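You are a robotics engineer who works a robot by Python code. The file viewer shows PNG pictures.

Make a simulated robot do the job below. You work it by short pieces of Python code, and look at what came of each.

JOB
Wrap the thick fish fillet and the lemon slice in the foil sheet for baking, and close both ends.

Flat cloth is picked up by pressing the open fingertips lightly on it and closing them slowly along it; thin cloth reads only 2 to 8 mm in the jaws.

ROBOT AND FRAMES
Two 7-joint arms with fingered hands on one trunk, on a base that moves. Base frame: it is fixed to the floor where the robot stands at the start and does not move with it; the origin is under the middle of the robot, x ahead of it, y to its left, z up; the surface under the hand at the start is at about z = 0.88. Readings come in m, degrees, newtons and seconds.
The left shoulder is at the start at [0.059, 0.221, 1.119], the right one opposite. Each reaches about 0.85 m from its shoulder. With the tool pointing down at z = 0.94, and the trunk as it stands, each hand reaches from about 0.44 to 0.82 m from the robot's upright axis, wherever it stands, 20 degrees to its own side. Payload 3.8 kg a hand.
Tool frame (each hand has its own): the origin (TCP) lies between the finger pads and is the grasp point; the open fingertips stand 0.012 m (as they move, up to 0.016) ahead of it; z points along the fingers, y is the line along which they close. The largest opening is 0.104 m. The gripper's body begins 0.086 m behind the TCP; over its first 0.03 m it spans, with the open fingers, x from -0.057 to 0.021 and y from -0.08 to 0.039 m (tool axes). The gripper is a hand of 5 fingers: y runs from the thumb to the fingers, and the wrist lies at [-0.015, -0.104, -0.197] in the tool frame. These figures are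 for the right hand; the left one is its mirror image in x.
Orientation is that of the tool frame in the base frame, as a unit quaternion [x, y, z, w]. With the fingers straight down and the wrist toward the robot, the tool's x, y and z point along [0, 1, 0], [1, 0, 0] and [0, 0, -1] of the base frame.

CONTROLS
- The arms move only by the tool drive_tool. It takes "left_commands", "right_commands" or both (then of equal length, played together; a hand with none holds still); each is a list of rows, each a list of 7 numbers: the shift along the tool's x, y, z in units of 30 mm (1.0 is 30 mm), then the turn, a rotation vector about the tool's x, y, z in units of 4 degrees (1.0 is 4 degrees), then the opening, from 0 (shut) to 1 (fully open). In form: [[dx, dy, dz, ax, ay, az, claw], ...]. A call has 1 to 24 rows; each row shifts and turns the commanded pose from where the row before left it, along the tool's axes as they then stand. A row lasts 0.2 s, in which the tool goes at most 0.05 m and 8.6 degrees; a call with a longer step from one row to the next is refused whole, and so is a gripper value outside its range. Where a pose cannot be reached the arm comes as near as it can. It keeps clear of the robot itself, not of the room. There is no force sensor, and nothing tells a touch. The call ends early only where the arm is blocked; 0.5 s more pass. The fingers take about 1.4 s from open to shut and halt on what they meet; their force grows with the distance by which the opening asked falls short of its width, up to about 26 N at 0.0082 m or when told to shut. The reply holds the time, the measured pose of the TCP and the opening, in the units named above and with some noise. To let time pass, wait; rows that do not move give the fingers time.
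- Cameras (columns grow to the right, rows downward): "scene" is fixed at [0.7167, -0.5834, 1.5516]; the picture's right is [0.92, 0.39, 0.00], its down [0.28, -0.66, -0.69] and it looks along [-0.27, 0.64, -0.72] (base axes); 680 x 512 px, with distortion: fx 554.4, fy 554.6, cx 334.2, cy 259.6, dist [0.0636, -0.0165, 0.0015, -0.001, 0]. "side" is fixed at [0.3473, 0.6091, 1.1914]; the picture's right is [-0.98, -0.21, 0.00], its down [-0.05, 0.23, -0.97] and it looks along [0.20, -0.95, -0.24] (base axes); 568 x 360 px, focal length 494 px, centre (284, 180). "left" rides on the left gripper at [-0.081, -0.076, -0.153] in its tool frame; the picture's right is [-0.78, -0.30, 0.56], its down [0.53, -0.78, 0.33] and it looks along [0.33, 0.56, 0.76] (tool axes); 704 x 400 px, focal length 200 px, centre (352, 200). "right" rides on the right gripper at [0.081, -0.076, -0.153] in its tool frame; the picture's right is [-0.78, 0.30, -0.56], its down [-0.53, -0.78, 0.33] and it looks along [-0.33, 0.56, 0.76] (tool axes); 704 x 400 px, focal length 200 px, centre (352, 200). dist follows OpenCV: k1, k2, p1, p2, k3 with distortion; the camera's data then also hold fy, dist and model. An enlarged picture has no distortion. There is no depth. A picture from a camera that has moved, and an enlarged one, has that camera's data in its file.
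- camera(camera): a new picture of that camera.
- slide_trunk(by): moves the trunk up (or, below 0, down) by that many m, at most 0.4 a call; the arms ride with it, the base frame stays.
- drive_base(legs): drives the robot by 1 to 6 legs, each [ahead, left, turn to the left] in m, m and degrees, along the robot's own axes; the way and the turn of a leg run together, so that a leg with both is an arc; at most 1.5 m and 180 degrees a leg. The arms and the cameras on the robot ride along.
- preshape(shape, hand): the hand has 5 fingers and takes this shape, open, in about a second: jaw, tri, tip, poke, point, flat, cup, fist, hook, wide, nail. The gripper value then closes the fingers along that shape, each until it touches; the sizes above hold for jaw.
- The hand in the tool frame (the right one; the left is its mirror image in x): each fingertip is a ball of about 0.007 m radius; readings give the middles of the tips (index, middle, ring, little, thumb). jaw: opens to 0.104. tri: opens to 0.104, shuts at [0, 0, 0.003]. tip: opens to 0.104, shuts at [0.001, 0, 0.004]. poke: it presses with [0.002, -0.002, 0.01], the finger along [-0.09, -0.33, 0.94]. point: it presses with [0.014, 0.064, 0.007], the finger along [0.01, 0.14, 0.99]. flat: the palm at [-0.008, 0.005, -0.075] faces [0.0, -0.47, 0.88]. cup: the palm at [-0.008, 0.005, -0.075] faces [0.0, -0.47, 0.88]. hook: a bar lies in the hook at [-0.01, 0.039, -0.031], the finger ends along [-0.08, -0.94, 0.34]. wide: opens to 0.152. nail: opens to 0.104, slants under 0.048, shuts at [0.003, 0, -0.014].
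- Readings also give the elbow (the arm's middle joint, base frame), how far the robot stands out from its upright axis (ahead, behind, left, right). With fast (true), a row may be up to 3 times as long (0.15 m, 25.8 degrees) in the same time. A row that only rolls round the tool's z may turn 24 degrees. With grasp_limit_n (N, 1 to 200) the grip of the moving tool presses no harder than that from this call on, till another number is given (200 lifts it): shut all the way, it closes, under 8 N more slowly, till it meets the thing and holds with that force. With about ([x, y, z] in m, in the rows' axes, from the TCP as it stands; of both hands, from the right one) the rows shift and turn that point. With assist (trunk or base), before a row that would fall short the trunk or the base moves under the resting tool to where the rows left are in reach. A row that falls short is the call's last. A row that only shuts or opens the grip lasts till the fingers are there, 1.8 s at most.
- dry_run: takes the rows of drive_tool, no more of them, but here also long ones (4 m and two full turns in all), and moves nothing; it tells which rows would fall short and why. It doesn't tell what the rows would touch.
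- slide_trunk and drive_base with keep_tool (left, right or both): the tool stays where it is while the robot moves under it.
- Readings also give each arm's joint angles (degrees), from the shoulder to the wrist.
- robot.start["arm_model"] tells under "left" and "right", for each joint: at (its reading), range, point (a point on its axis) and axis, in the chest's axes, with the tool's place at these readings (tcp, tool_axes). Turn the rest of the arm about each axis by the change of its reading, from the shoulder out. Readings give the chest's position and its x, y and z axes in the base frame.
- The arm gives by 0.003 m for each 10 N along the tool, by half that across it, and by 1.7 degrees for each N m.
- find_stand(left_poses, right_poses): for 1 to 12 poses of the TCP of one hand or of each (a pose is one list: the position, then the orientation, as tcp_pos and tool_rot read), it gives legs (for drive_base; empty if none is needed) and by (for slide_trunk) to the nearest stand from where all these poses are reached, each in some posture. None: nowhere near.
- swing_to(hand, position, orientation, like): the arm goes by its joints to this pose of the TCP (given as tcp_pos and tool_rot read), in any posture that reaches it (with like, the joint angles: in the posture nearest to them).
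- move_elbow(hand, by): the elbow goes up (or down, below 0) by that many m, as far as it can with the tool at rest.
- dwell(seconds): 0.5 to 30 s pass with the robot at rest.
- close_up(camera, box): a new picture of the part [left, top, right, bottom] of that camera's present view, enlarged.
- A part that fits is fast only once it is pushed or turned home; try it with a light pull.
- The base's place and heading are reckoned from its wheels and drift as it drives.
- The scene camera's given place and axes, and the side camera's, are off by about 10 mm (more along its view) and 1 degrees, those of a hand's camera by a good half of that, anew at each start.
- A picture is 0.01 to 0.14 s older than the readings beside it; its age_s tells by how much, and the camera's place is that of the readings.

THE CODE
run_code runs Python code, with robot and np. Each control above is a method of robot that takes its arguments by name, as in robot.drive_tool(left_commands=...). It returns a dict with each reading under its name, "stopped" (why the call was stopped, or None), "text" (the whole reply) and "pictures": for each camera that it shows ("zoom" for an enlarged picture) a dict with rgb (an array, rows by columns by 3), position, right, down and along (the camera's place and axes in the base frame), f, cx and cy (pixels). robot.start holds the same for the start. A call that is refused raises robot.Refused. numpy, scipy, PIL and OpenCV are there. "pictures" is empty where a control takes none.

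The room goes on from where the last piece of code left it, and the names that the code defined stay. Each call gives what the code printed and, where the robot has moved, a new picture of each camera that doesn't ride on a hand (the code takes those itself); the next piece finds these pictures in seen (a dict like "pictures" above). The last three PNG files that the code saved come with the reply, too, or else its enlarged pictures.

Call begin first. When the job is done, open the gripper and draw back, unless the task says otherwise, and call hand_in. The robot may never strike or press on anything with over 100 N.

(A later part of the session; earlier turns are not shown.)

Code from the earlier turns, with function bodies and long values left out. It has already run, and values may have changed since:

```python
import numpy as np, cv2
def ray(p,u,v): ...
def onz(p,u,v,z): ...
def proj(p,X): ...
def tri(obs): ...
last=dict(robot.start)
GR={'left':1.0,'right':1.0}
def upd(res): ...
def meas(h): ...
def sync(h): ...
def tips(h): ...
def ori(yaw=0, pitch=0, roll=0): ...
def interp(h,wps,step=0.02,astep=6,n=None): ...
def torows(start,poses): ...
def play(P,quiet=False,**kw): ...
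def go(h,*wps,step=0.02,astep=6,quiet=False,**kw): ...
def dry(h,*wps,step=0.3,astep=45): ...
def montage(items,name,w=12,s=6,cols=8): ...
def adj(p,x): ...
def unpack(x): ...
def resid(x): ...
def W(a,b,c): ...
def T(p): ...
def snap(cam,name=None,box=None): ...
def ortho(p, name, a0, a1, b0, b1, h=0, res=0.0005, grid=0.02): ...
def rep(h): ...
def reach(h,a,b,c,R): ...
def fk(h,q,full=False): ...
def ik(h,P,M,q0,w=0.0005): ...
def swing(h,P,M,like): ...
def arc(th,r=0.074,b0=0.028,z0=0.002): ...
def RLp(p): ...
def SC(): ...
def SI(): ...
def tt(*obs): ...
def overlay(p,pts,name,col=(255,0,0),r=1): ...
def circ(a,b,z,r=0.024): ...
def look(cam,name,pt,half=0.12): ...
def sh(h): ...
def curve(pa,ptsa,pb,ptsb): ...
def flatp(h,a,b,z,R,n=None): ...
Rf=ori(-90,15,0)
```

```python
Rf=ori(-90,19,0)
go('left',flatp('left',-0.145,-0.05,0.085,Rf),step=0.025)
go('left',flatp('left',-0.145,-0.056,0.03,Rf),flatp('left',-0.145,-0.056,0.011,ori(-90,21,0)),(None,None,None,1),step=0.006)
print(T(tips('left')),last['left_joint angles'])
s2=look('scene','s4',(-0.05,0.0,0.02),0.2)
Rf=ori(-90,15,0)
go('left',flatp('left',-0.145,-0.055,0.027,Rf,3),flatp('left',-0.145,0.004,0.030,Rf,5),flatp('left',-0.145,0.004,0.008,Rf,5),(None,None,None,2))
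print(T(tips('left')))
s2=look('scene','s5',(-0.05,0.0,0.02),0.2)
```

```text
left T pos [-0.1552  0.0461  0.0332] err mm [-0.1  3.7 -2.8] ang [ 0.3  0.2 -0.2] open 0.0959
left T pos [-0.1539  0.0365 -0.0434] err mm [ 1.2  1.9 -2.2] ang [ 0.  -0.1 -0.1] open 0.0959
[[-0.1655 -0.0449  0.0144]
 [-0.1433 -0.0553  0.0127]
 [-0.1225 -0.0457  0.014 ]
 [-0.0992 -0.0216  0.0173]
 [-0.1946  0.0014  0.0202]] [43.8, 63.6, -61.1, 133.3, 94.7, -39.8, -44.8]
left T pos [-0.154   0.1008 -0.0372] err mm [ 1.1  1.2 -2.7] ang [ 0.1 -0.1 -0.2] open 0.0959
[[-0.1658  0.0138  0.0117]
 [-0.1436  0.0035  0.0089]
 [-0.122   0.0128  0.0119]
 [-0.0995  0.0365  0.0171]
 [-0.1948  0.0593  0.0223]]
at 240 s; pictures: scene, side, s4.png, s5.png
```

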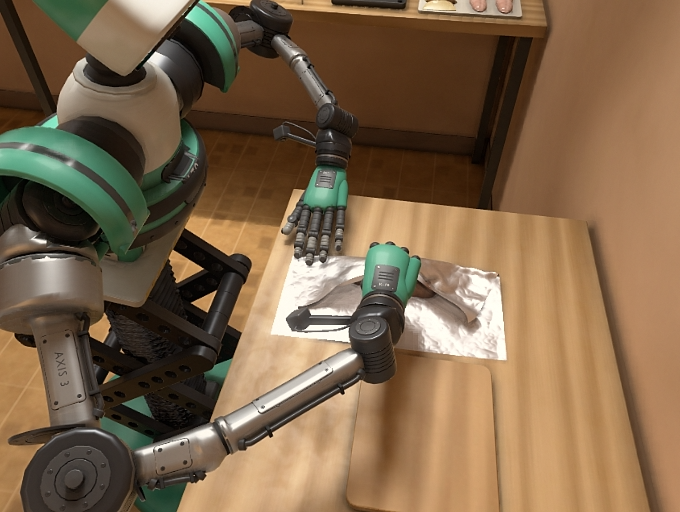

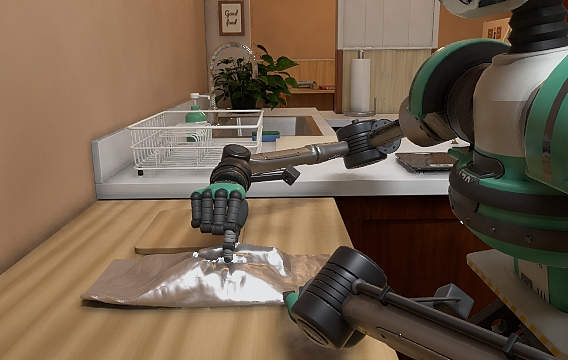

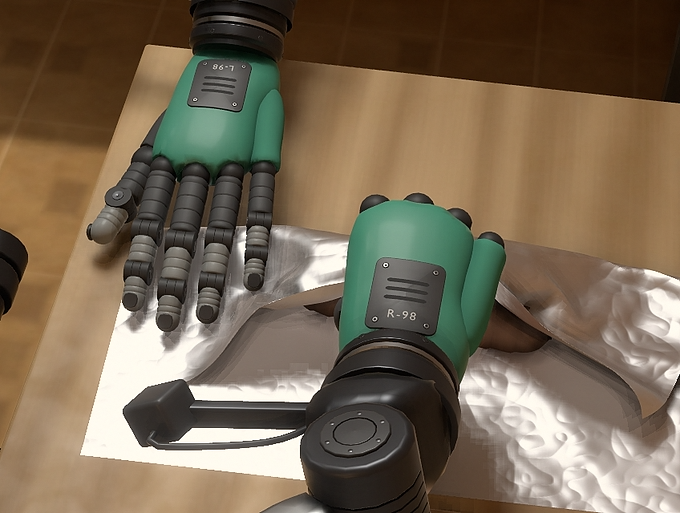

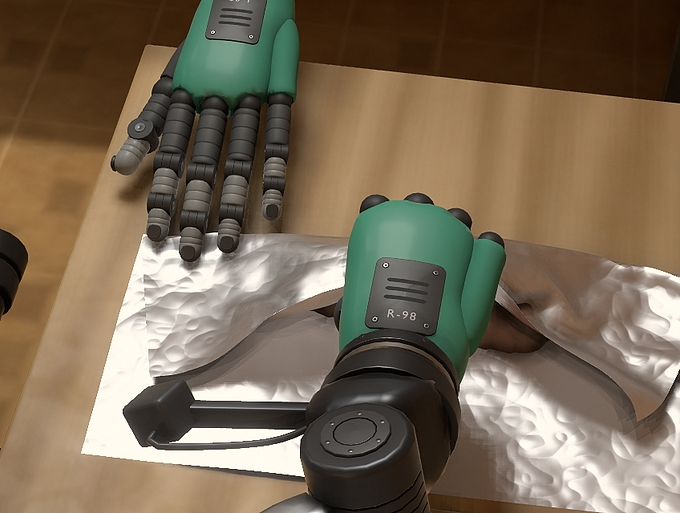

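```python
go('left',flatp('left',-0.145,0.006,0.04,Rf,3),flatp('left',-0.08,0.10,0.14,Rf),step=0.025)
go('right',(W(-0.018,-0.033,0.044),None,0.2,3),(None,None,None,1),(W(-0.018,-0.075,0.046),None,None,6),(W(-0.018,-0.14,0.09),ori(88,25,0)),step=0.015)
qA=look('right','r5',(0,-0.02,0.02),0.22)
go('right',(W(0.0,-0.30,0.12),ori(80,15,0)),step=0.03)
go('left',(W(0.06,0.13,0.16),ori(-88,0,0)),step=0.03)
s2=look('scene','s5',(0.0,-0.03,0.02),0.22)
pB=look('left','l5',(0.0,-0.02,0.02),0.26)
```

```text
left T pos [-0.0892  0.1973  0.0968] err mm [ 0.9  1.8 -0.7] ang [ 0.1 -0.1 -0.2] open 0.0959
right T pos [-0.0192 -0.1408  0.0887] err mm [-1.2 -0.8 -1.3] ang [-0.1 -0.1 -0.2] open 0.0202
right T pos [-0.0006 -0.3015  0.1225] err mm [-0.6 -1.5  2.5] ang [ 0.2 -0.1  0.2] open 0.0202
left T pos [0.0623 0.1311 0.1589] err mm [ 2.3  1.1 -1.1] ang [ 0.3  0.4 -0.2] open 0.0959
at 251 s; pictures: scene, side, r5.png, s5.png, l5.png
```

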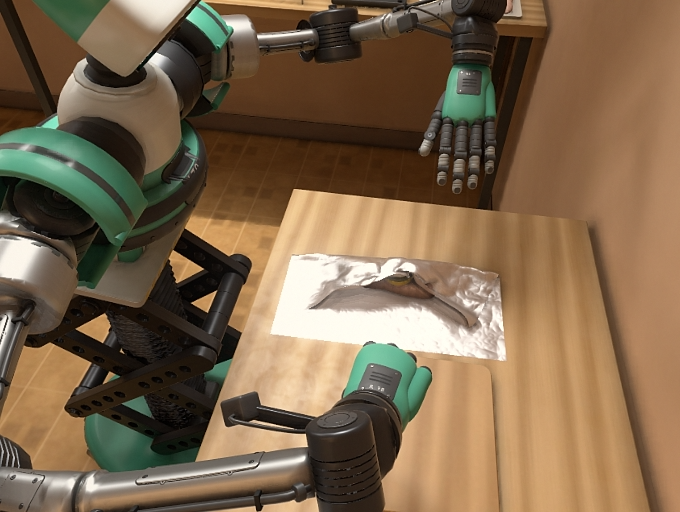

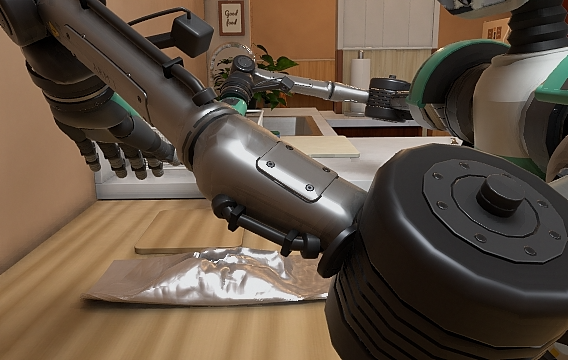

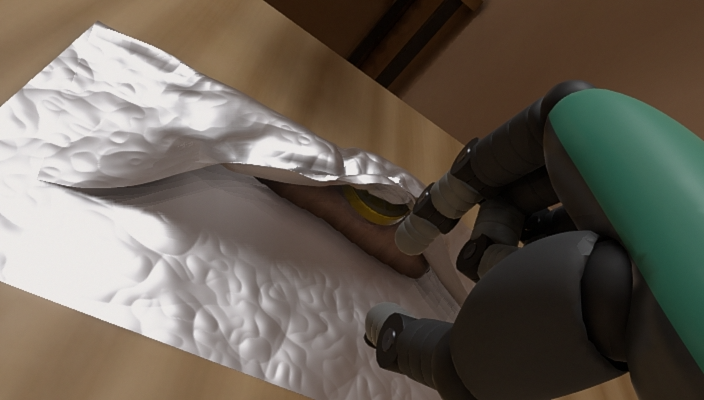

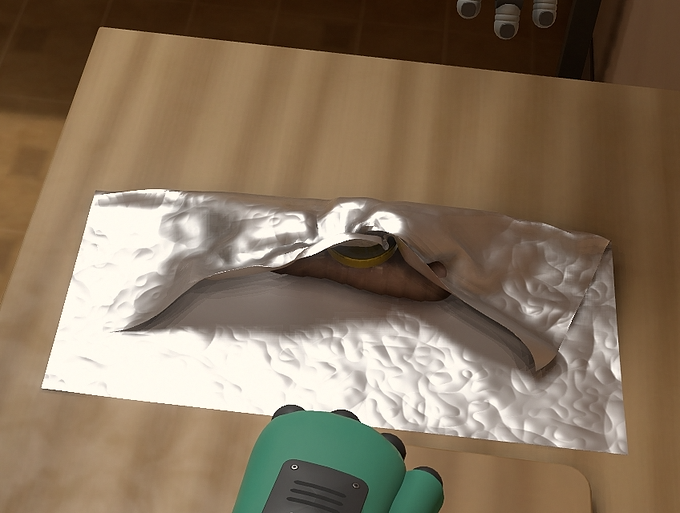

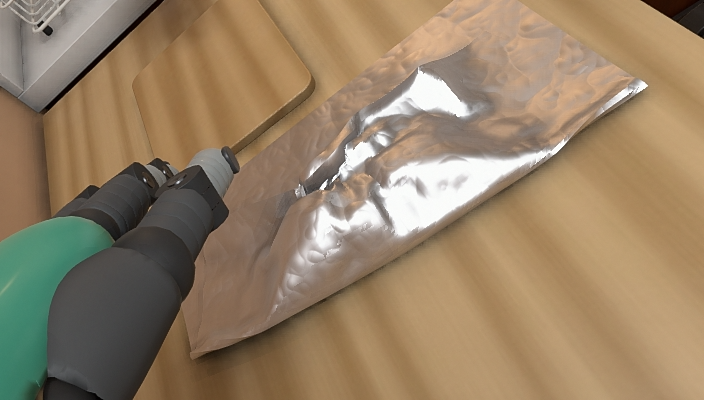

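```python
go('right',(W(-0.10,-0.20,0.10),ori(88,0,0),0.26),(W(-0.10,-0.128,0.06),ori(88,1.5,0)),step=0.025)
print(last['right_fingertips'],last['right_joint angles'])
qA=look('right','r5',(-0.10,-0.11,0.0),0.14)
ortho(qA,'o',-0.2,0.02,-0.19,-0.03,h=0.002,res=0.0004,grid=0.01)
print('NLc',tt((s2,108,332),(qA,0,0))) if False else None
```

```text
right T pos [-0.1016 -0.1296  0.0592] err mm [-1.6 -1.6 -0.8] ang [-0.  -0.1  0. ] open 0.0266
[[0.0001, 0.0208, 0.004], [-0.0085, -0.0047, -0.0467], [-0.025, -0.0061, -0.0563], [-0.0364, -0.0083, -0.0625], [0.0006, -0.0205, 0.0037]] [65.6, 75.1, -52.3, 131.1, 109.2, -67.3, -37.4]
at 253 s; pictures: scene, side, r5.png, o.png
```

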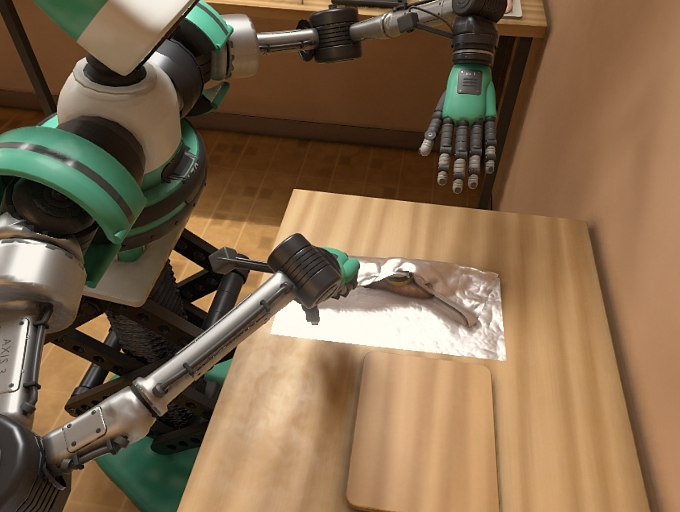

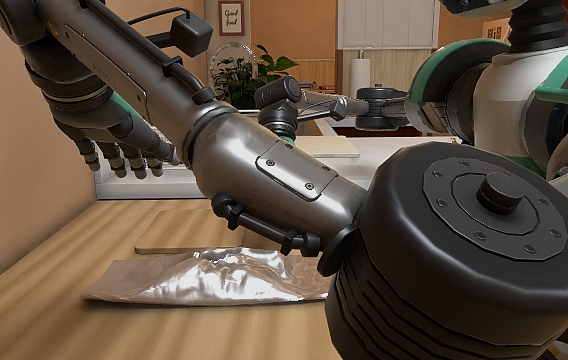

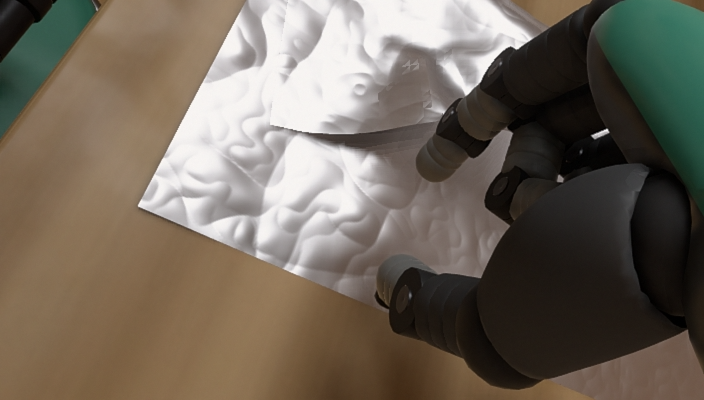

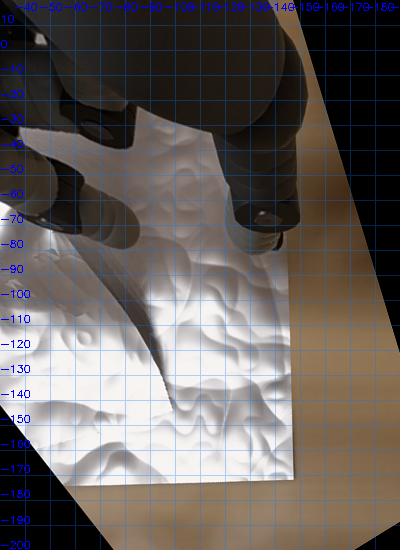

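```python
Rr=ori(88,0.5,0)
go('right',(W(-0.105,-0.1205,0.025),Rr),(W(-0.105,-0.1205,0.011),None,None,4),(None,None,None,1),step=0.012)
print(T(tips('right'))[[0,4]])
go('right',(W(-0.105,-0.114,0.011),None,0.14,6),grasp_limit_n=8)
print(T(tips('right'))[[0,4]])
qA=look('right','r5',(-0.10,-0.11,0.0),0.14)
pB=look('left','l5',(-0.02,-0.08,0.02),0.26)
```

```text
right T pos [-0.1057 -0.1205  0.0132] err mm [-0.7  0.   2.2] ang [-0.   0.2 -0.1] open 0.0269
[[-0.1047 -0.1004  0.0098]
 [-0.107  -0.1409  0.0093]]
right T pos [-0.1058 -0.1149  0.011 ] err mm [-0.8 -0.9  0. ] ang [-0.1  0.2  0. ] open 0.0126
[[-0.1072 -0.1062  0.0091]
 [-0.1071 -0.1235  0.0096]]
at 257 s; pictures: scene, side, r5.png, l5.png
```

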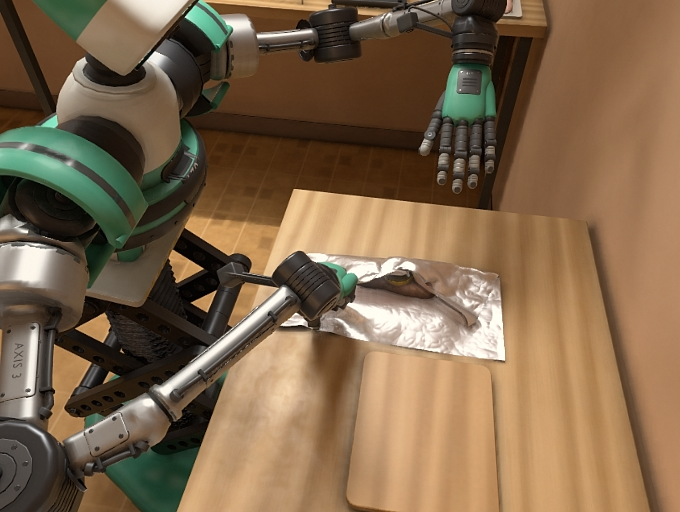

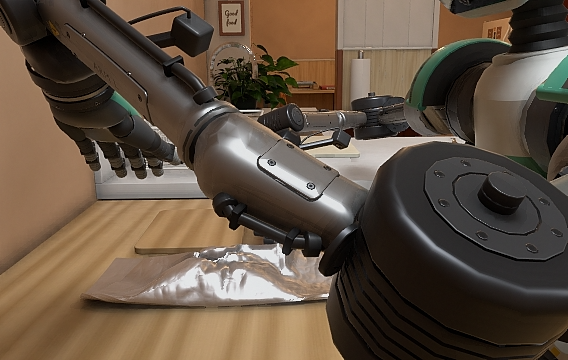

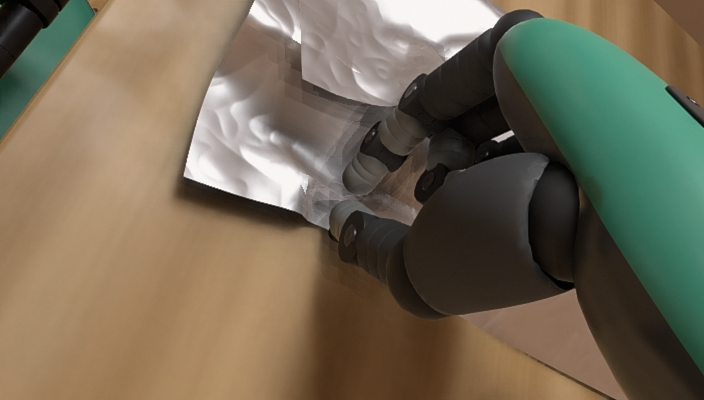

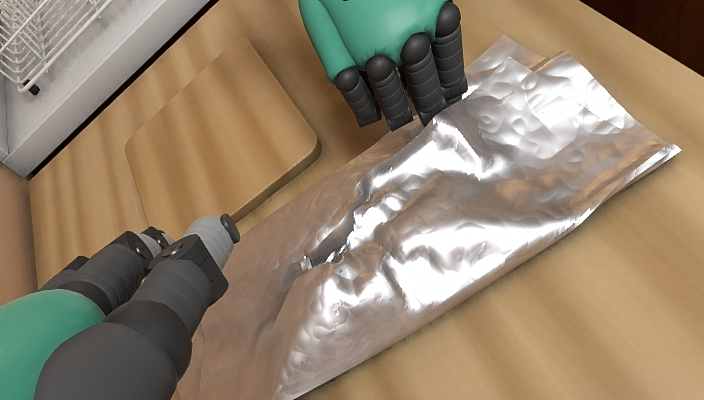

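```python
go('right',(W(-0.105,-0.113,0.012),None,0.0,3),(None,None,0,2),grasp_limit_n=8)
wps=[(W(-0.105,-0.040-0.072*np.cos(np.radians(th)),0.013+0.072*np.sin(np.radians(th))),ori(88,-th*0.3,0),None,1) for th in (3,7,12,18,24,30,36,42,48)]
go('right',*wps)
print(T(tips('right'))[[0,4]])
qA=look('right','r5',(-0.06,-0.09,0.03),0.2)
pB=look('left','l5',(-0.02,-0.08,0.02),0.26)
s2=look('scene','s5',(0.0,-0.05,0.02),0.22)
```

```text
right T pos [-0.1055 -0.1145  0.0107] err mm [-0.5 -1.5 -1.3] ang [-0.1  0.2  0. ] open 0.0109
right T pos [-0.1047 -0.0878  0.0683] err mm [0.3 0.4 1.8] ang [ 0.1 -0.1 -0.1] open 0.0054
[[-0.1049 -0.0802  0.0629]
 [-0.105  -0.0972  0.0684]]
at 263 s; pictures: scene, side, r5.png, l5.png, s5.png
```

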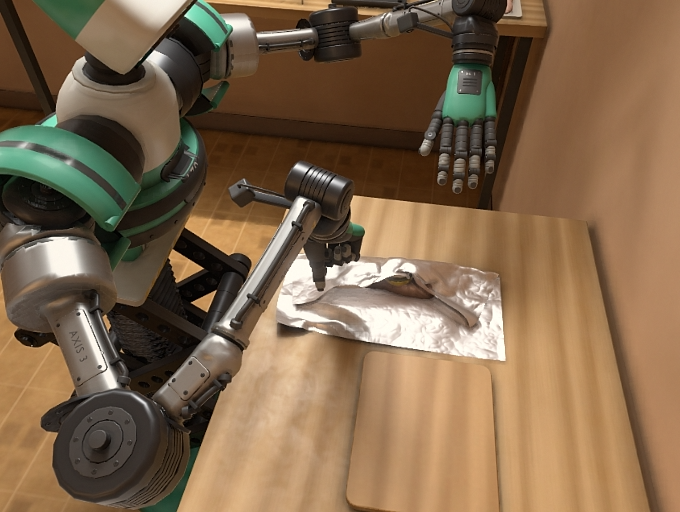

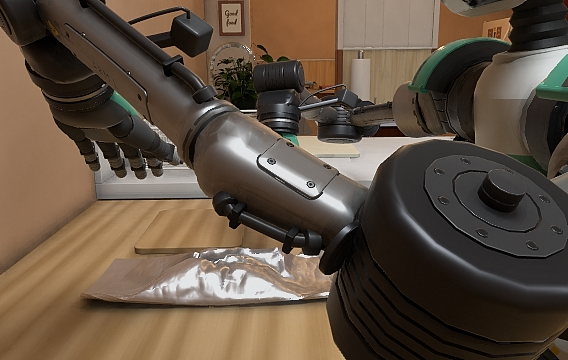

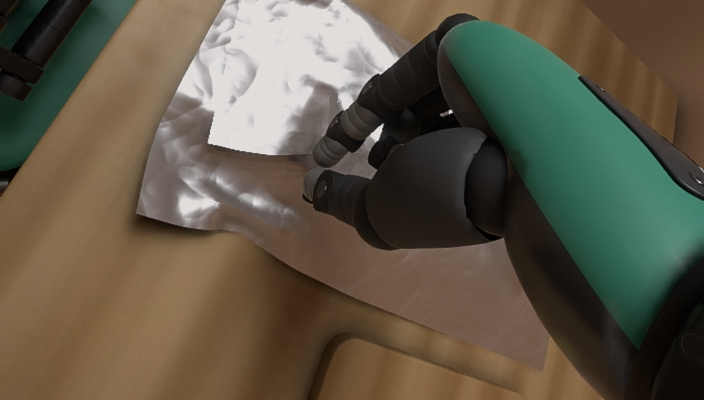

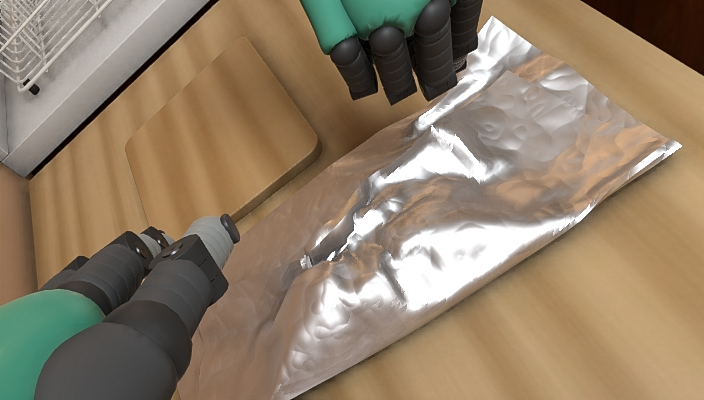

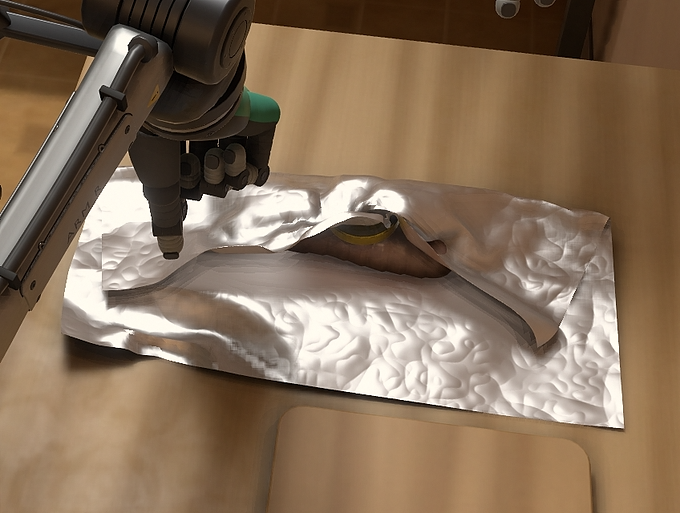

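```python
print('NR',tt((s2,62,335),(qA,137,213),(pB,492,16)))
curve(s2,[(100,346),(128,347),(160,358),(220,371),(290,384),(400,400),(500,413)],qA,[(137,213),(180,226),(222,230),(245,236),(280,260),(330,287),(420,325),(543,372)])
print('FR',tt((s2,624,429),(qA,543,372)))
print('NL',tt((s2,104,290),(qA,208,144)))
```

```text
NR (array([-0.1621, -0.142 ,  0.024 ]), [0.002, 0.0024, 0.0017])
(100, 346) [-0.14   -0.139   0.0108] [0.0, 0.0]
(128, 347) [-0.1233 -0.135   0.0085] [0.0001, 0.0001]
(160, 358) [-0.104  -0.1323 -0.002 ] [0.0, 0.0]
(220, 371) [-0.0656 -0.1363 -0.0013] [0.0001, 0.0001]
(290, 384) [-0.022  -0.1387 -0.0016] [0.0002, 0.0002]
(400, 400) [ 0.0453 -0.1388 -0.0017] [0.0, 0.0]
(500, 413) [ 0.1053 -0.1374 -0.003 ] [0.0002, 0.0002]
FR (array([ 0.1787, -0.1364, -0.0004]), [0.0015, 0.0015])
NL (array([-0.1461, -0.0972,  0.0141]), [0.0006, 0.0006])
at 263 s; pictures: none, as the robot has not moved
```

```python
Rr=ori(85,38,0)
def thumbp(a,b,z,R,n=None,g=None,h='right'):
    t=np.array(last[h+'_fingertips'][4])
    w=(W(a,b,z)-R.apply(t),R,g)
    return w if n is None else w+(n,)
go('right',(W(-0.12,-0.15,0.09),ori(86,5,0),0.32),(W(-0.152,-0.17,0.06),Rr),step=0.02)
print(last['right_joint angles'],last['right_fingertips'])
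go('right',thumbp(-0.154,-0.160,0.0105,Rr),step=0.012)
print(T(tips('right'))[[0,4]])
qA=look('right','r4',(-0.15,-0.13,0.015),0.09)
go('right',thumbp(-0.154,-0.128,0.0105,Rr),step=0.005)
print(T(tips('right'))[[0,4]])
qA=look('right','r5',(-0.15,-0.13,0.015),0.09)
```

```text
right T pos [-0.1544 -0.1701  0.0589] err mm [-2.4 -0.1 -1.1] ang [-0.1 -0.1 -0.2] open 0.0324
[78.5, 105.5, -88.8, 132.1, 165.2, -53.9, -101.8] [[-0.0007, 0.0245, 0.0037], [-0.0074, -0.0033, -0.0467], [-0.0251, -0.0065, -0.0563], [-0.037, -0.0093, -0.0626], [-0.0006, -0.0232, 0.0025]]
right T pos [-0.154  -0.1449  0.0272] err mm [-0.9 -1.7  0.4] ang [-0.2  0.   0.1] open 0.0324
[[-0.1515 -0.1235  0.0393]
 [-0.1549 -0.1617  0.011 ]]
right T pos [-0.1534 -0.1126  0.0283] err mm [-0.3 -1.3  1.5] ang [-0.2  0.2  0.1] open 0.0324
[[-0.1508 -0.0911  0.0404]
 [-0.1551 -0.1304  0.0097]]
at 269 s; pictures: scene, side, r4.png, r5.png
```

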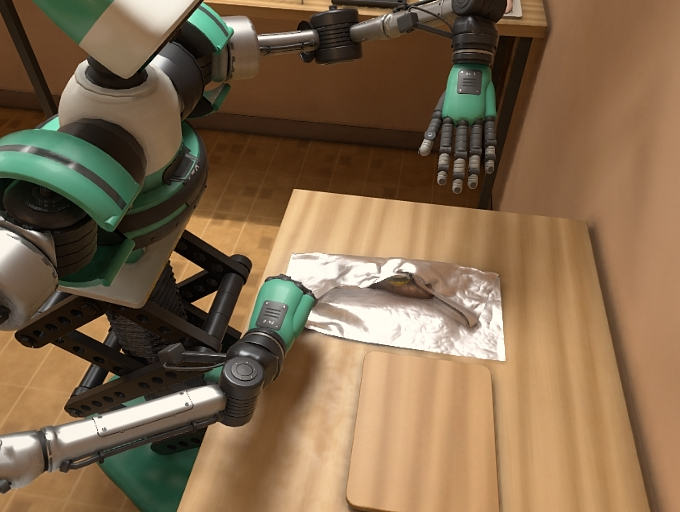

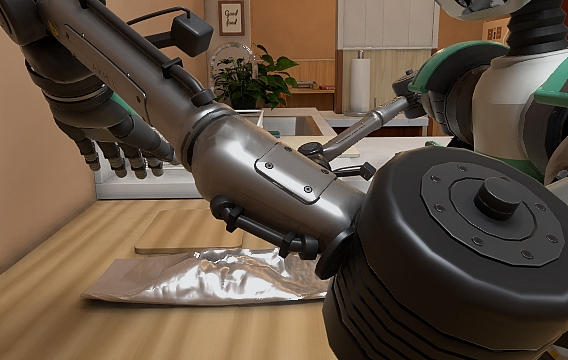

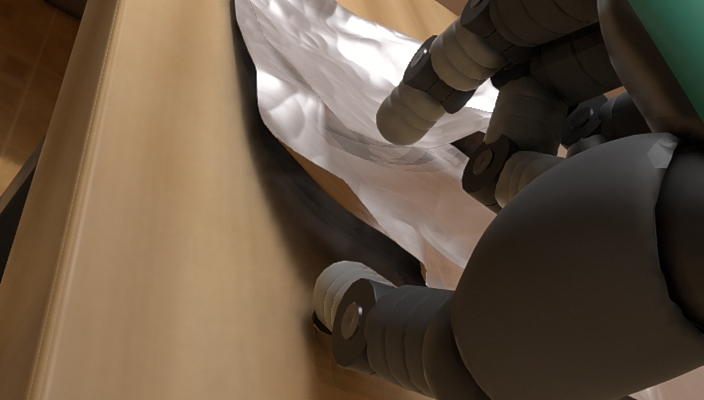

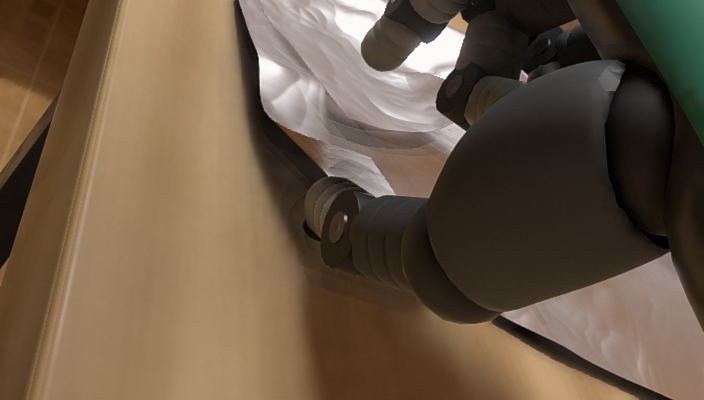

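```python
print(proj(qA,W(-0.162,-0.142,0.024)),proj(qA,W(-0.14,-0.139,0.011)))
go('right',thumbp(-0.150,-0.116,0.0105,Rr),thumbp(-0.146,-0.108,0.028,Rr),step=0.005)
print(T(tips('right'))[[0,4]],last['right_joint angles'])
qA=look('right','r5',(-0.13,-0.12,0.025),0.12)
pB=look('left','l5',(-0.05,-0.08,0.02),0.24)
```

```text
[[345.5238 196.1994]] [[379.8754 253.2528]]
right T pos [-0.1451 -0.0918  0.0465] err mm [-0.8 -1.6 -0.2] ang [-0.2  0.1 -0.1] open 0.0348
[[-0.1425 -0.0703  0.0586]
 [-0.1469 -0.1097  0.0279]] [81.8, 93.6, -94.2, 136.8, 159.5, -37.7, -96.2]
at 271 s; pictures: scene, side, r5.png, l5.png
```

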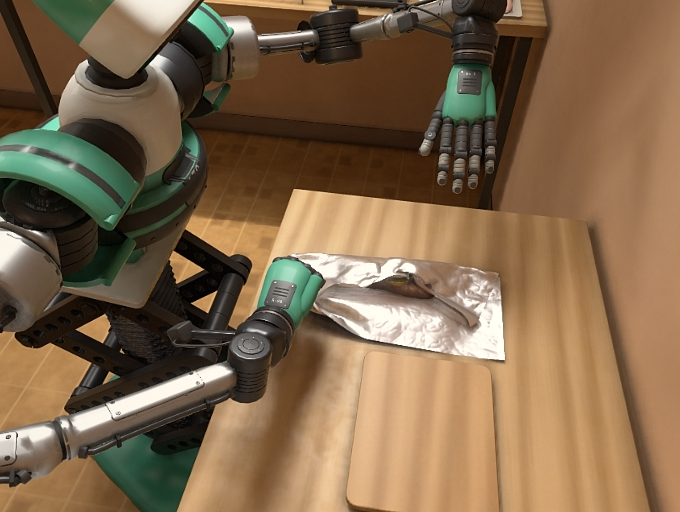

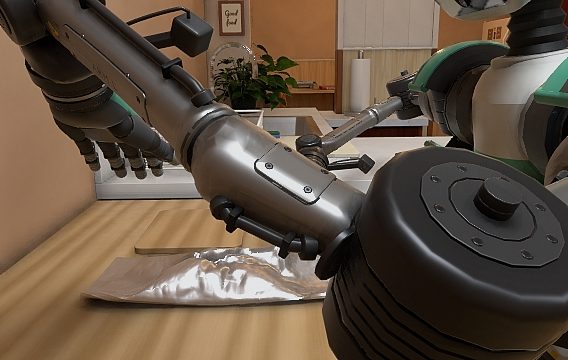

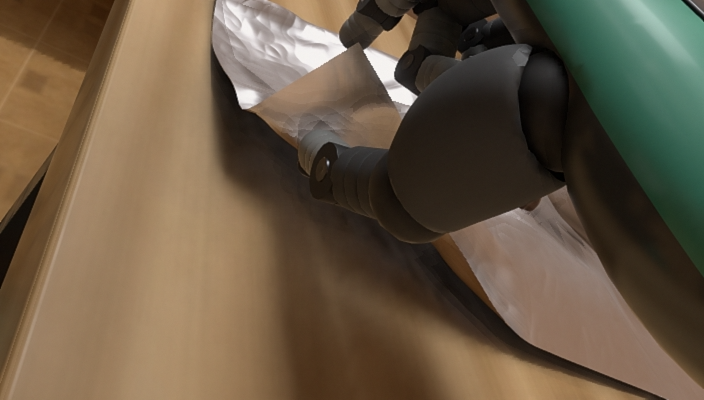

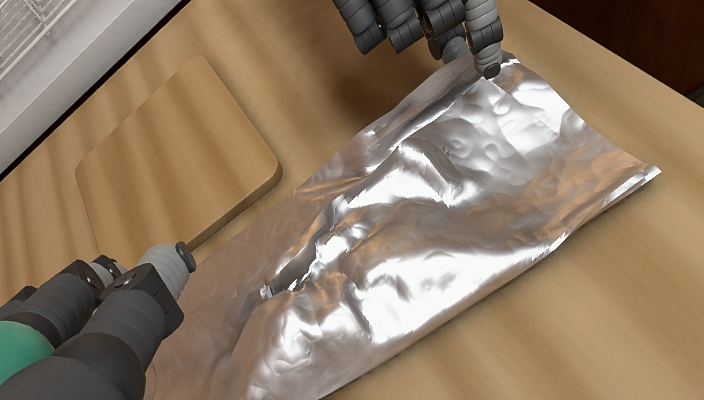

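```python
go('right',thumbp(-0.125,-0.108,0.020,Rr),thumbp(-0.06,-0.106,0.022,Rr),step=0.006)
print(T(tips('right'))[[0,4]],last['right_joint angles'])
qA=look('right','r5',(-0.06,-0.11,0.025),0.16)
pB=look('left','l5',(-0.03,-0.08,0.02),0.24)
s2=look('scene','s5',(0.0,-0.05,0.02),0.22)
```

```text
right T pos [-0.0578 -0.0898  0.0409] err mm [ 0.5 -1.6  0.2] ang [-0.2  0.1  0. ] open 0.0348
[[-0.0553 -0.0683  0.053 ]
 [-0.0595 -0.1077  0.0223]] [82.3, 78.3, -90.2, 119.0, 160.2, -41.2, -92.9]
at 275 s; pictures: scene, side, r5.png, l5.png, s5.png
```

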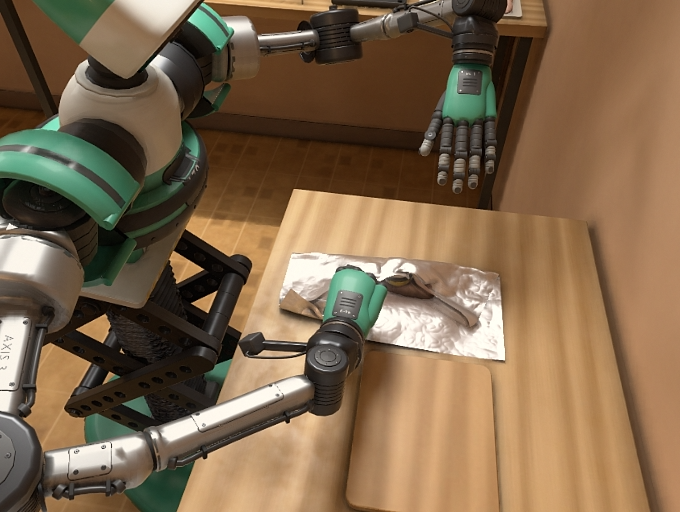

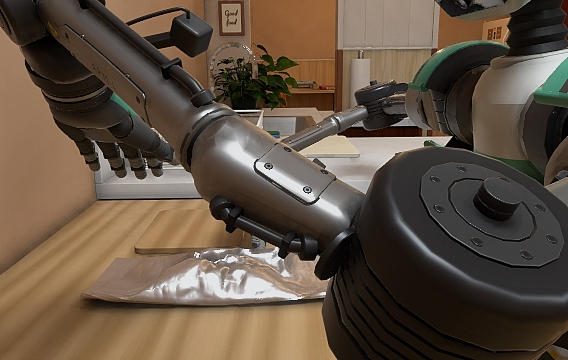

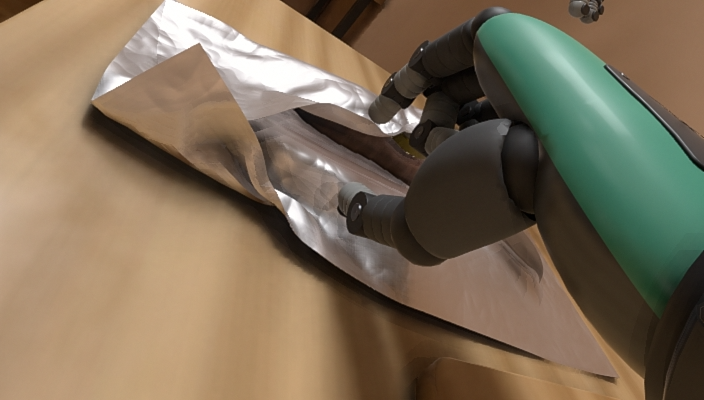

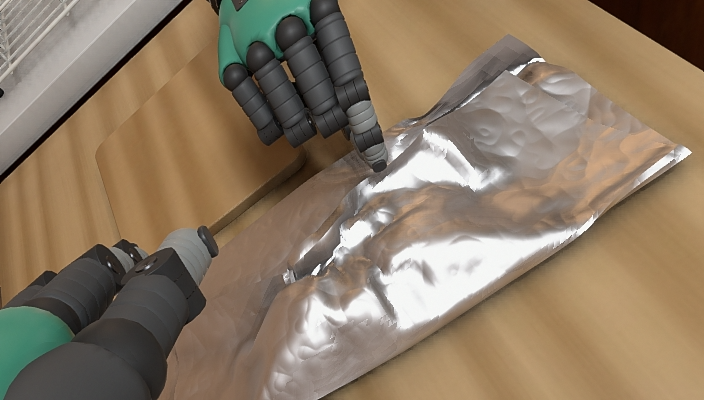

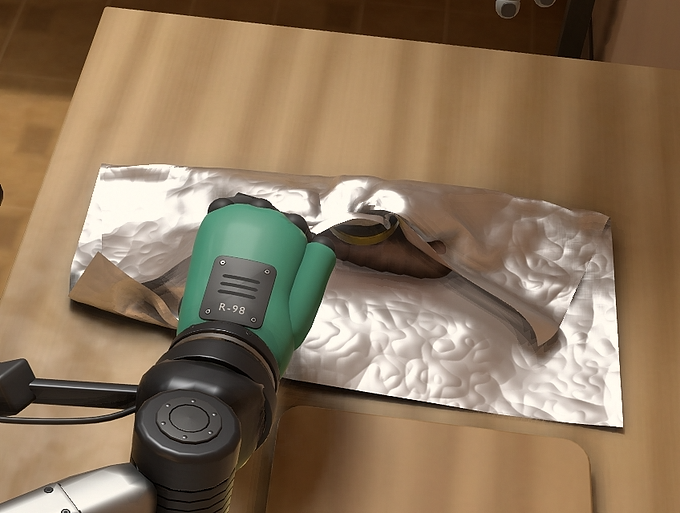

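```python
print('corner',tt((s2,99,252),(qA,199,43),(pB,511,34)))
print('base near',tt((s2,69,292),(qA,91,101),(pB,544,59)))
curve(s2,[(125,275),(150,292),(175,310)],qA,[(199,43),(240,105),(265,160),(277,205),(300,240),(380,293),(480,335),(615,378)])
curve(s2,[(300,382),(400,398),(500,412)],qA,[(277,205),(300,240),(380,293),(480,335),(615,378)])
go('right',(W(-0.06,-0.13,0.07),),(W(-0.03,-0.22,0.09),ori(88,30,0)),step=0.02)
upd(robot.preshape(shape='tip',hand='left'));GR['left']=1.0
for y,pp,a,b,z in [(-90,0,-0.145,-0.11,0.04),(-90,0,-0.145,-0.09,0.1),(-90,-30,0.0,-0.11,0.07),(-90,40,0.0,0.03,0.05)]:
    q_,e,ea=ik('left',W(a,b,z),ori(y,pp,0),np.array(last['left_joint angles']));pts=fk('left',q_,True)[2]
    print((y,pp,b,z),np.round(q_),round(e,1),round(ea,1),'elbow',T(pts[3]),'wrist',T(pts[5]))
```

```text
corner (array([-0.1498, -0.0921,  0.0466]), [0.0019, 0.0018, 0.0007])
base near (array([-0.1701, -0.0973,  0.0076]), [0.0005, 0.0011, 0.0007])
(125, 275) [-0.1299 -0.107   0.0432] [0.0002, 0.0002]
(150, 292) [-0.1141 -0.1086  0.0319] [0.0, 0.0]
(175, 310) [-0.0986 -0.1089  0.0178] [0.0001, 0.0001]
(300, 382) [-0.015  -0.1566  0.0269] [0.0, 0.0]
(400, 398) [ 0.0432 -0.1636  0.0347] [0.0, 0.0]
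(500, 412) [ 0.101  -0.1581  0.0278] [0.0005, 0.0005]
right T pos [-0.0295 -0.2215  0.0898] err mm [ 0.5 -1.5 -0.2] ang [ 0.2 -0.1  0. ] open 0.0348
(-90, 0, -0.11, 0.04) [ 75.  19. -70. 119.  72. -74.   3.] 0.0 0.0 elbow [-0.1417  0.3053  0.1295] wrist [-0.13   -0.0056  0.2373]
(-90, 0, -0.09, 0.1) [ 83.  21. -66. 121.  82. -76.   5.] 0.0 0.0 elbow [-0.131   0.3192  0.1726] wrist [-0.13    0.0144  0.2973]
(-90, -30, -0.11, 0.07) [103.  -5. -85.  67.  93. -89. -18.] 0.0 0.0 elbow [-0.116  0.182  0.259] wrist [ 0.015  -0.1182  0.2931]
(-90, 40, 0.03, 0.05) [ 56.  49. -53. 103. 130. -51. -70.] 0.0 0.0 elbow [-0.2421  0.4409  0.1075] wrist [0.015  0.2368 0.134 ]
at 278 s; pictures: scene, side
```

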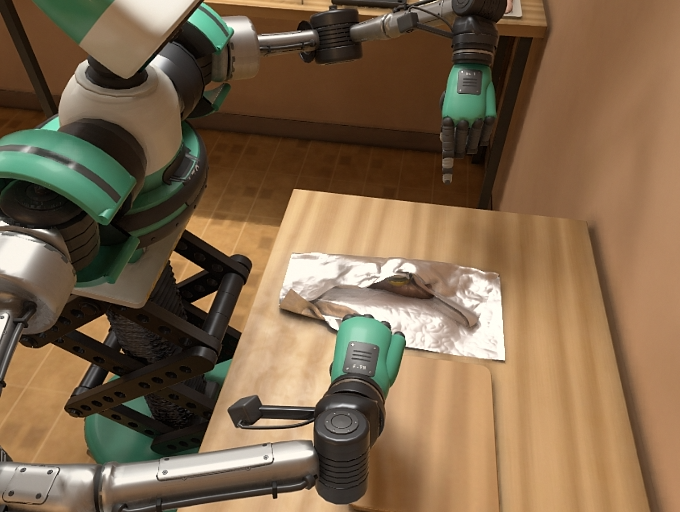

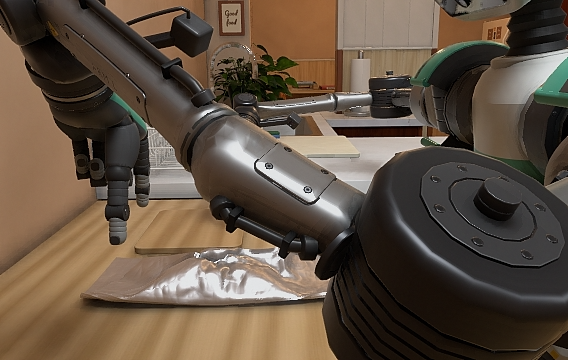

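```python
Rl=ori(-97,0,0)
go('left',(W(-0.05,0.02,0.15),ori(-92,0,0),0.26),(W(-0.143,-0.100,0.09),Rl),step=0.025)
go('left',(W(-0.143,-0.100,0.035),),step=0.01)
print(T(tips('left'))[[0,4]],last['left_joint angles'])
pB=look('left','l5',(-0.143,-0.10,0.03),0.1)
qA=look('right','r5',(-0.12,-0.11,0.025),0.14)
```

```text
left T pos [-0.1433 -0.0998  0.0857] err mm [-0.3  0.2 -4.3] ang [ 0.3 -0.1  0.1] open 0.0279
left T pos [-0.1424 -0.0996  0.0315] err mm [ 0.6  0.4 -3.5] ang [ 0.2 -0.   0.1] open 0.0279
[[-0.1451 -0.1187  0.0273]
 [-0.1404 -0.079   0.0293]] [80.0, 22.3, -74.5, 118.3, 80.4, -68.5, -5.8]
at 285 s; pictures: scene, side, l5.png, r5.png
```

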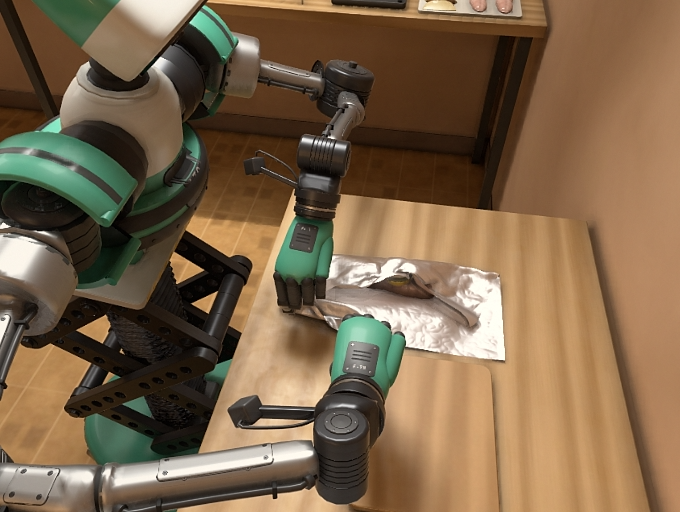

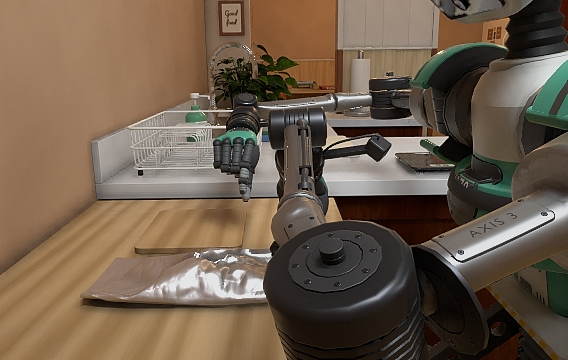

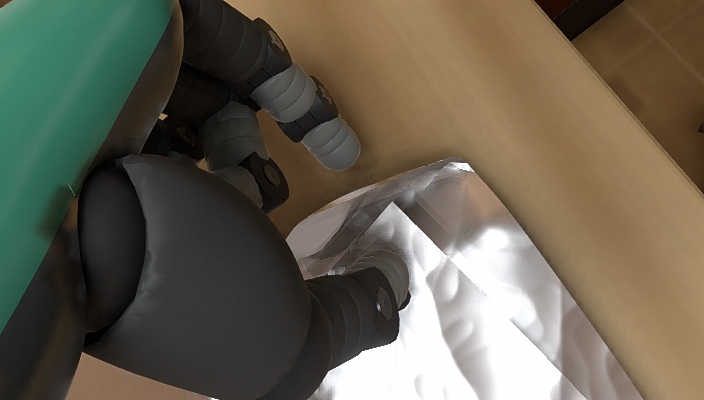

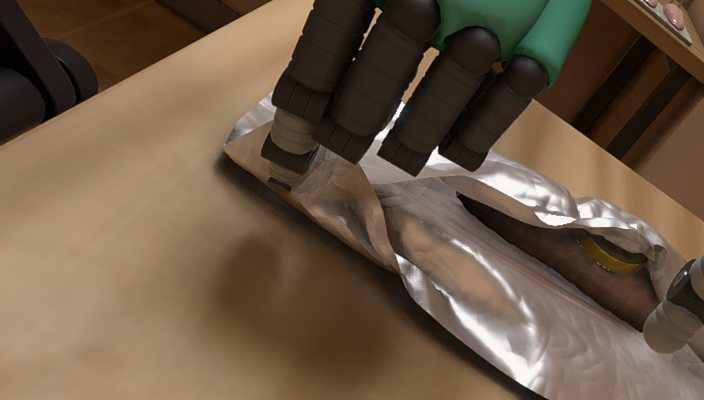

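```python
go('left',(W(-0.143,-0.100,0.037),None,0.0,5),(None,None,0,2),grasp_limit_n=8)
go('left',(W(-0.140,-0.100,0.055),ori(-94,-5,0),None,4),(W(-0.136,-0.088,0.080),ori(-92,-5,0),None,5))
qA=look('right','r5',(-0.05,-0.11,0.03),0.2)
s2=look('scene','s5',(0.0,-0.05,0.02),0.22)
```

```text
left T pos [-0.143  -0.0998  0.0331] err mm [ 0.   0.2 -3.9] ang [ 0.2 -0.2  0.1] open 0.0078
left T pos [-0.1357 -0.0879  0.0776] err mm [ 0.3  0.1 -2.4] ang [ 0.1  0.2 -0.2] open 0.0081
at 290 s; pictures: scene, side, r5.png, s5.png
```

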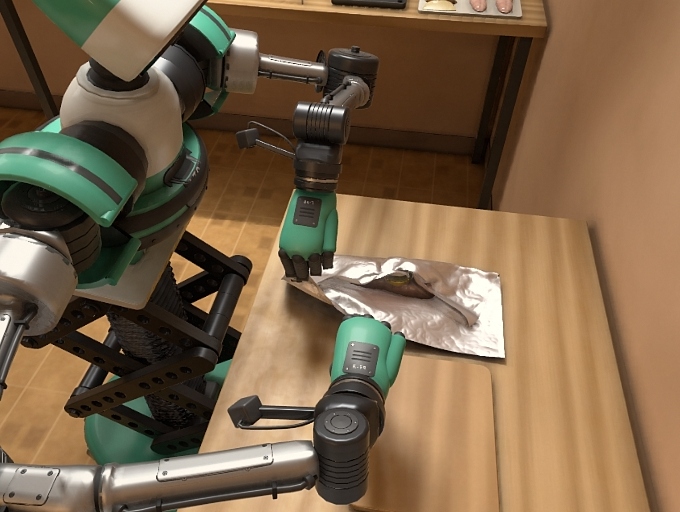

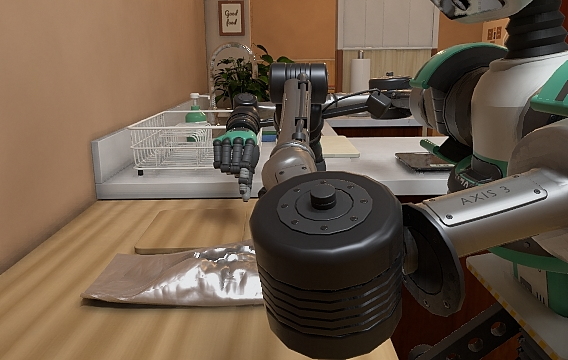

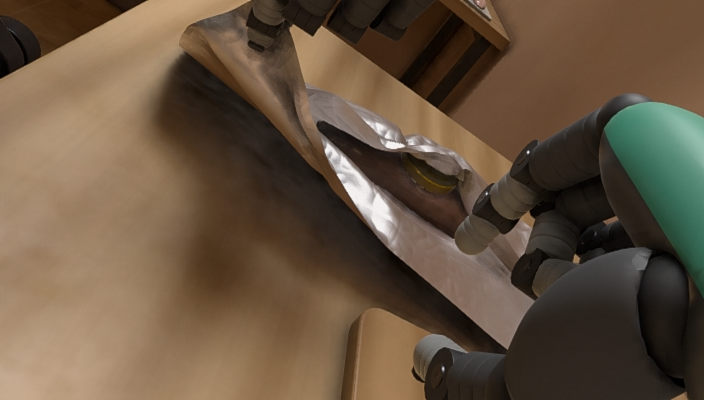

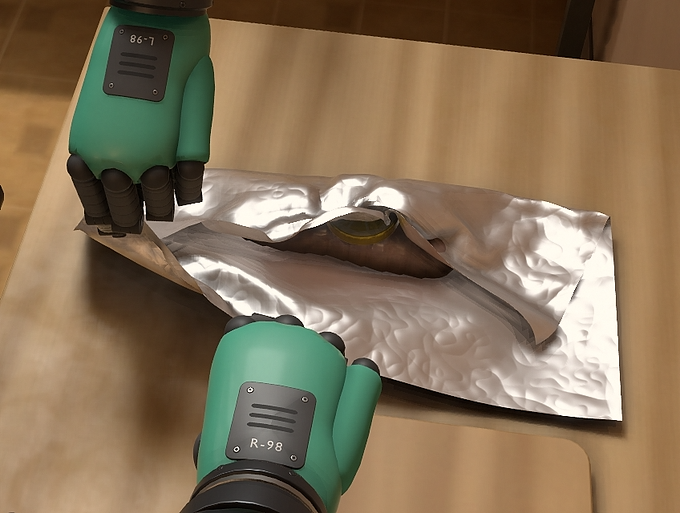

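```python
go('right',(W(0.0,-0.235,0.06),ori(88,38,0)),step=0.02)
qA=look('right','r5',(-0.01,-0.12,0.03),0.16)
s2=look('scene','s5',(0.0,-0.07,0.02),0.2)
pB=look('left','l5',(0.0,-0.10,0.03),0.2)
```

```text
right T pos [-0.0001 -0.2345  0.0601] err mm [-0.1  0.5  0.1] ang [-0.  -0.1  0.1] open 0.0348
at 291 s; pictures: scene, side, r5.png, s5.png, l5.png
```

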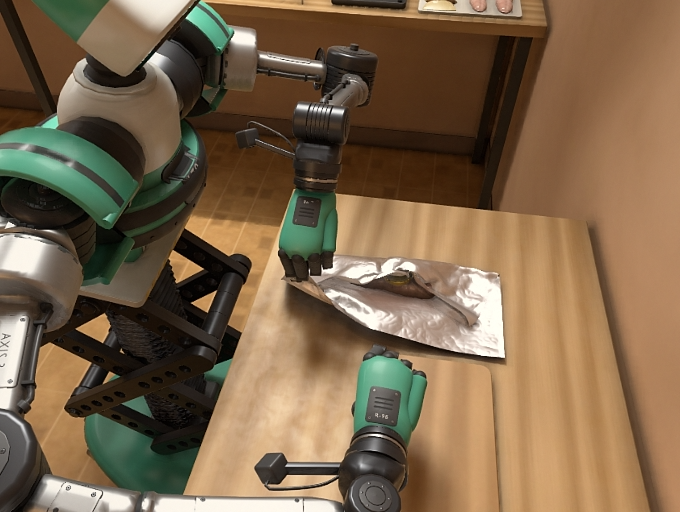

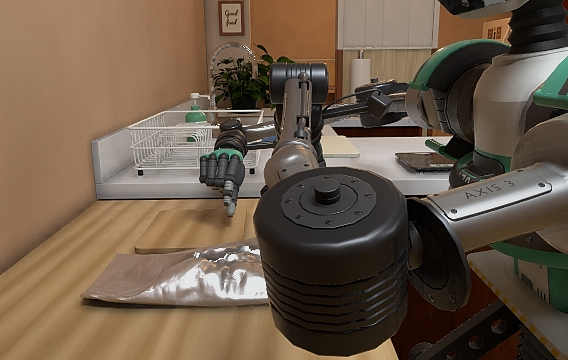

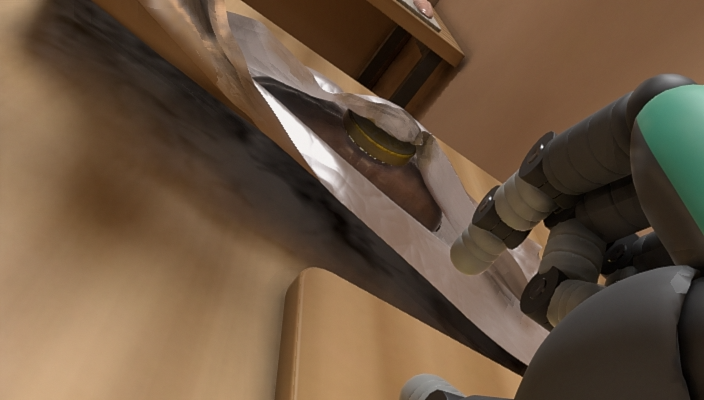

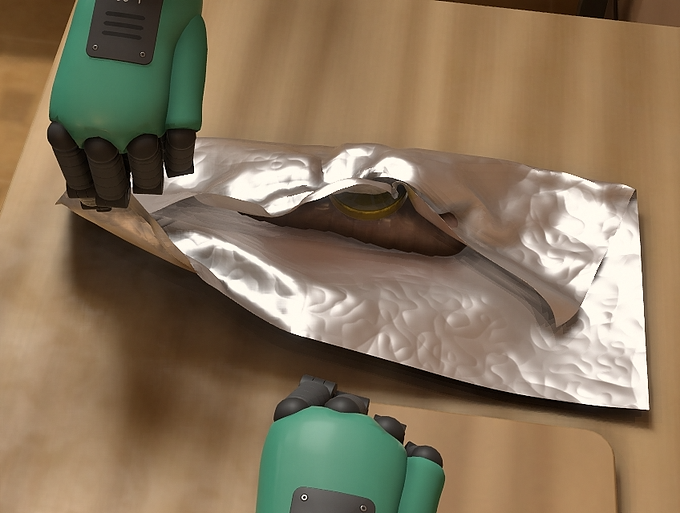

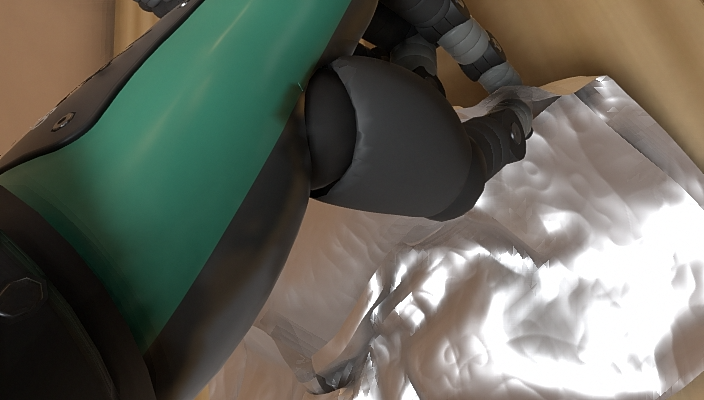

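```python
curve(s2,[(195,272),(235,302),(290,333),(350,349),(420,370),(500,392),(570,403)],qA,[(255,85),(285,135),(318,180),(360,219),(420,272),(470,320),(527,367),(580,410)])
```

```text
(195, 272) [-0.0765 -0.1209  0.0517] [0.0028, 0.0028]
(235, 302) [-0.0552 -0.1309  0.044 ] [0.0001, 0.0001]
(290, 333) [-0.0231 -0.1405  0.0355] [0.0, 0.0]
(350, 349) [ 0.0103 -0.1411  0.0293] [0.0002, 0.0002]
(420, 370) [ 0.0491 -0.1429  0.0219] [0.0002, 0.0002]
(500, 392) [ 0.0935 -0.1451  0.015 ] [0.0001, 0.0001]
(570, 403) [ 0.1325 -0.1404  0.0074] [0.0001, 0.0001]
at 291 s; pictures: none, as the robot has not moved
```

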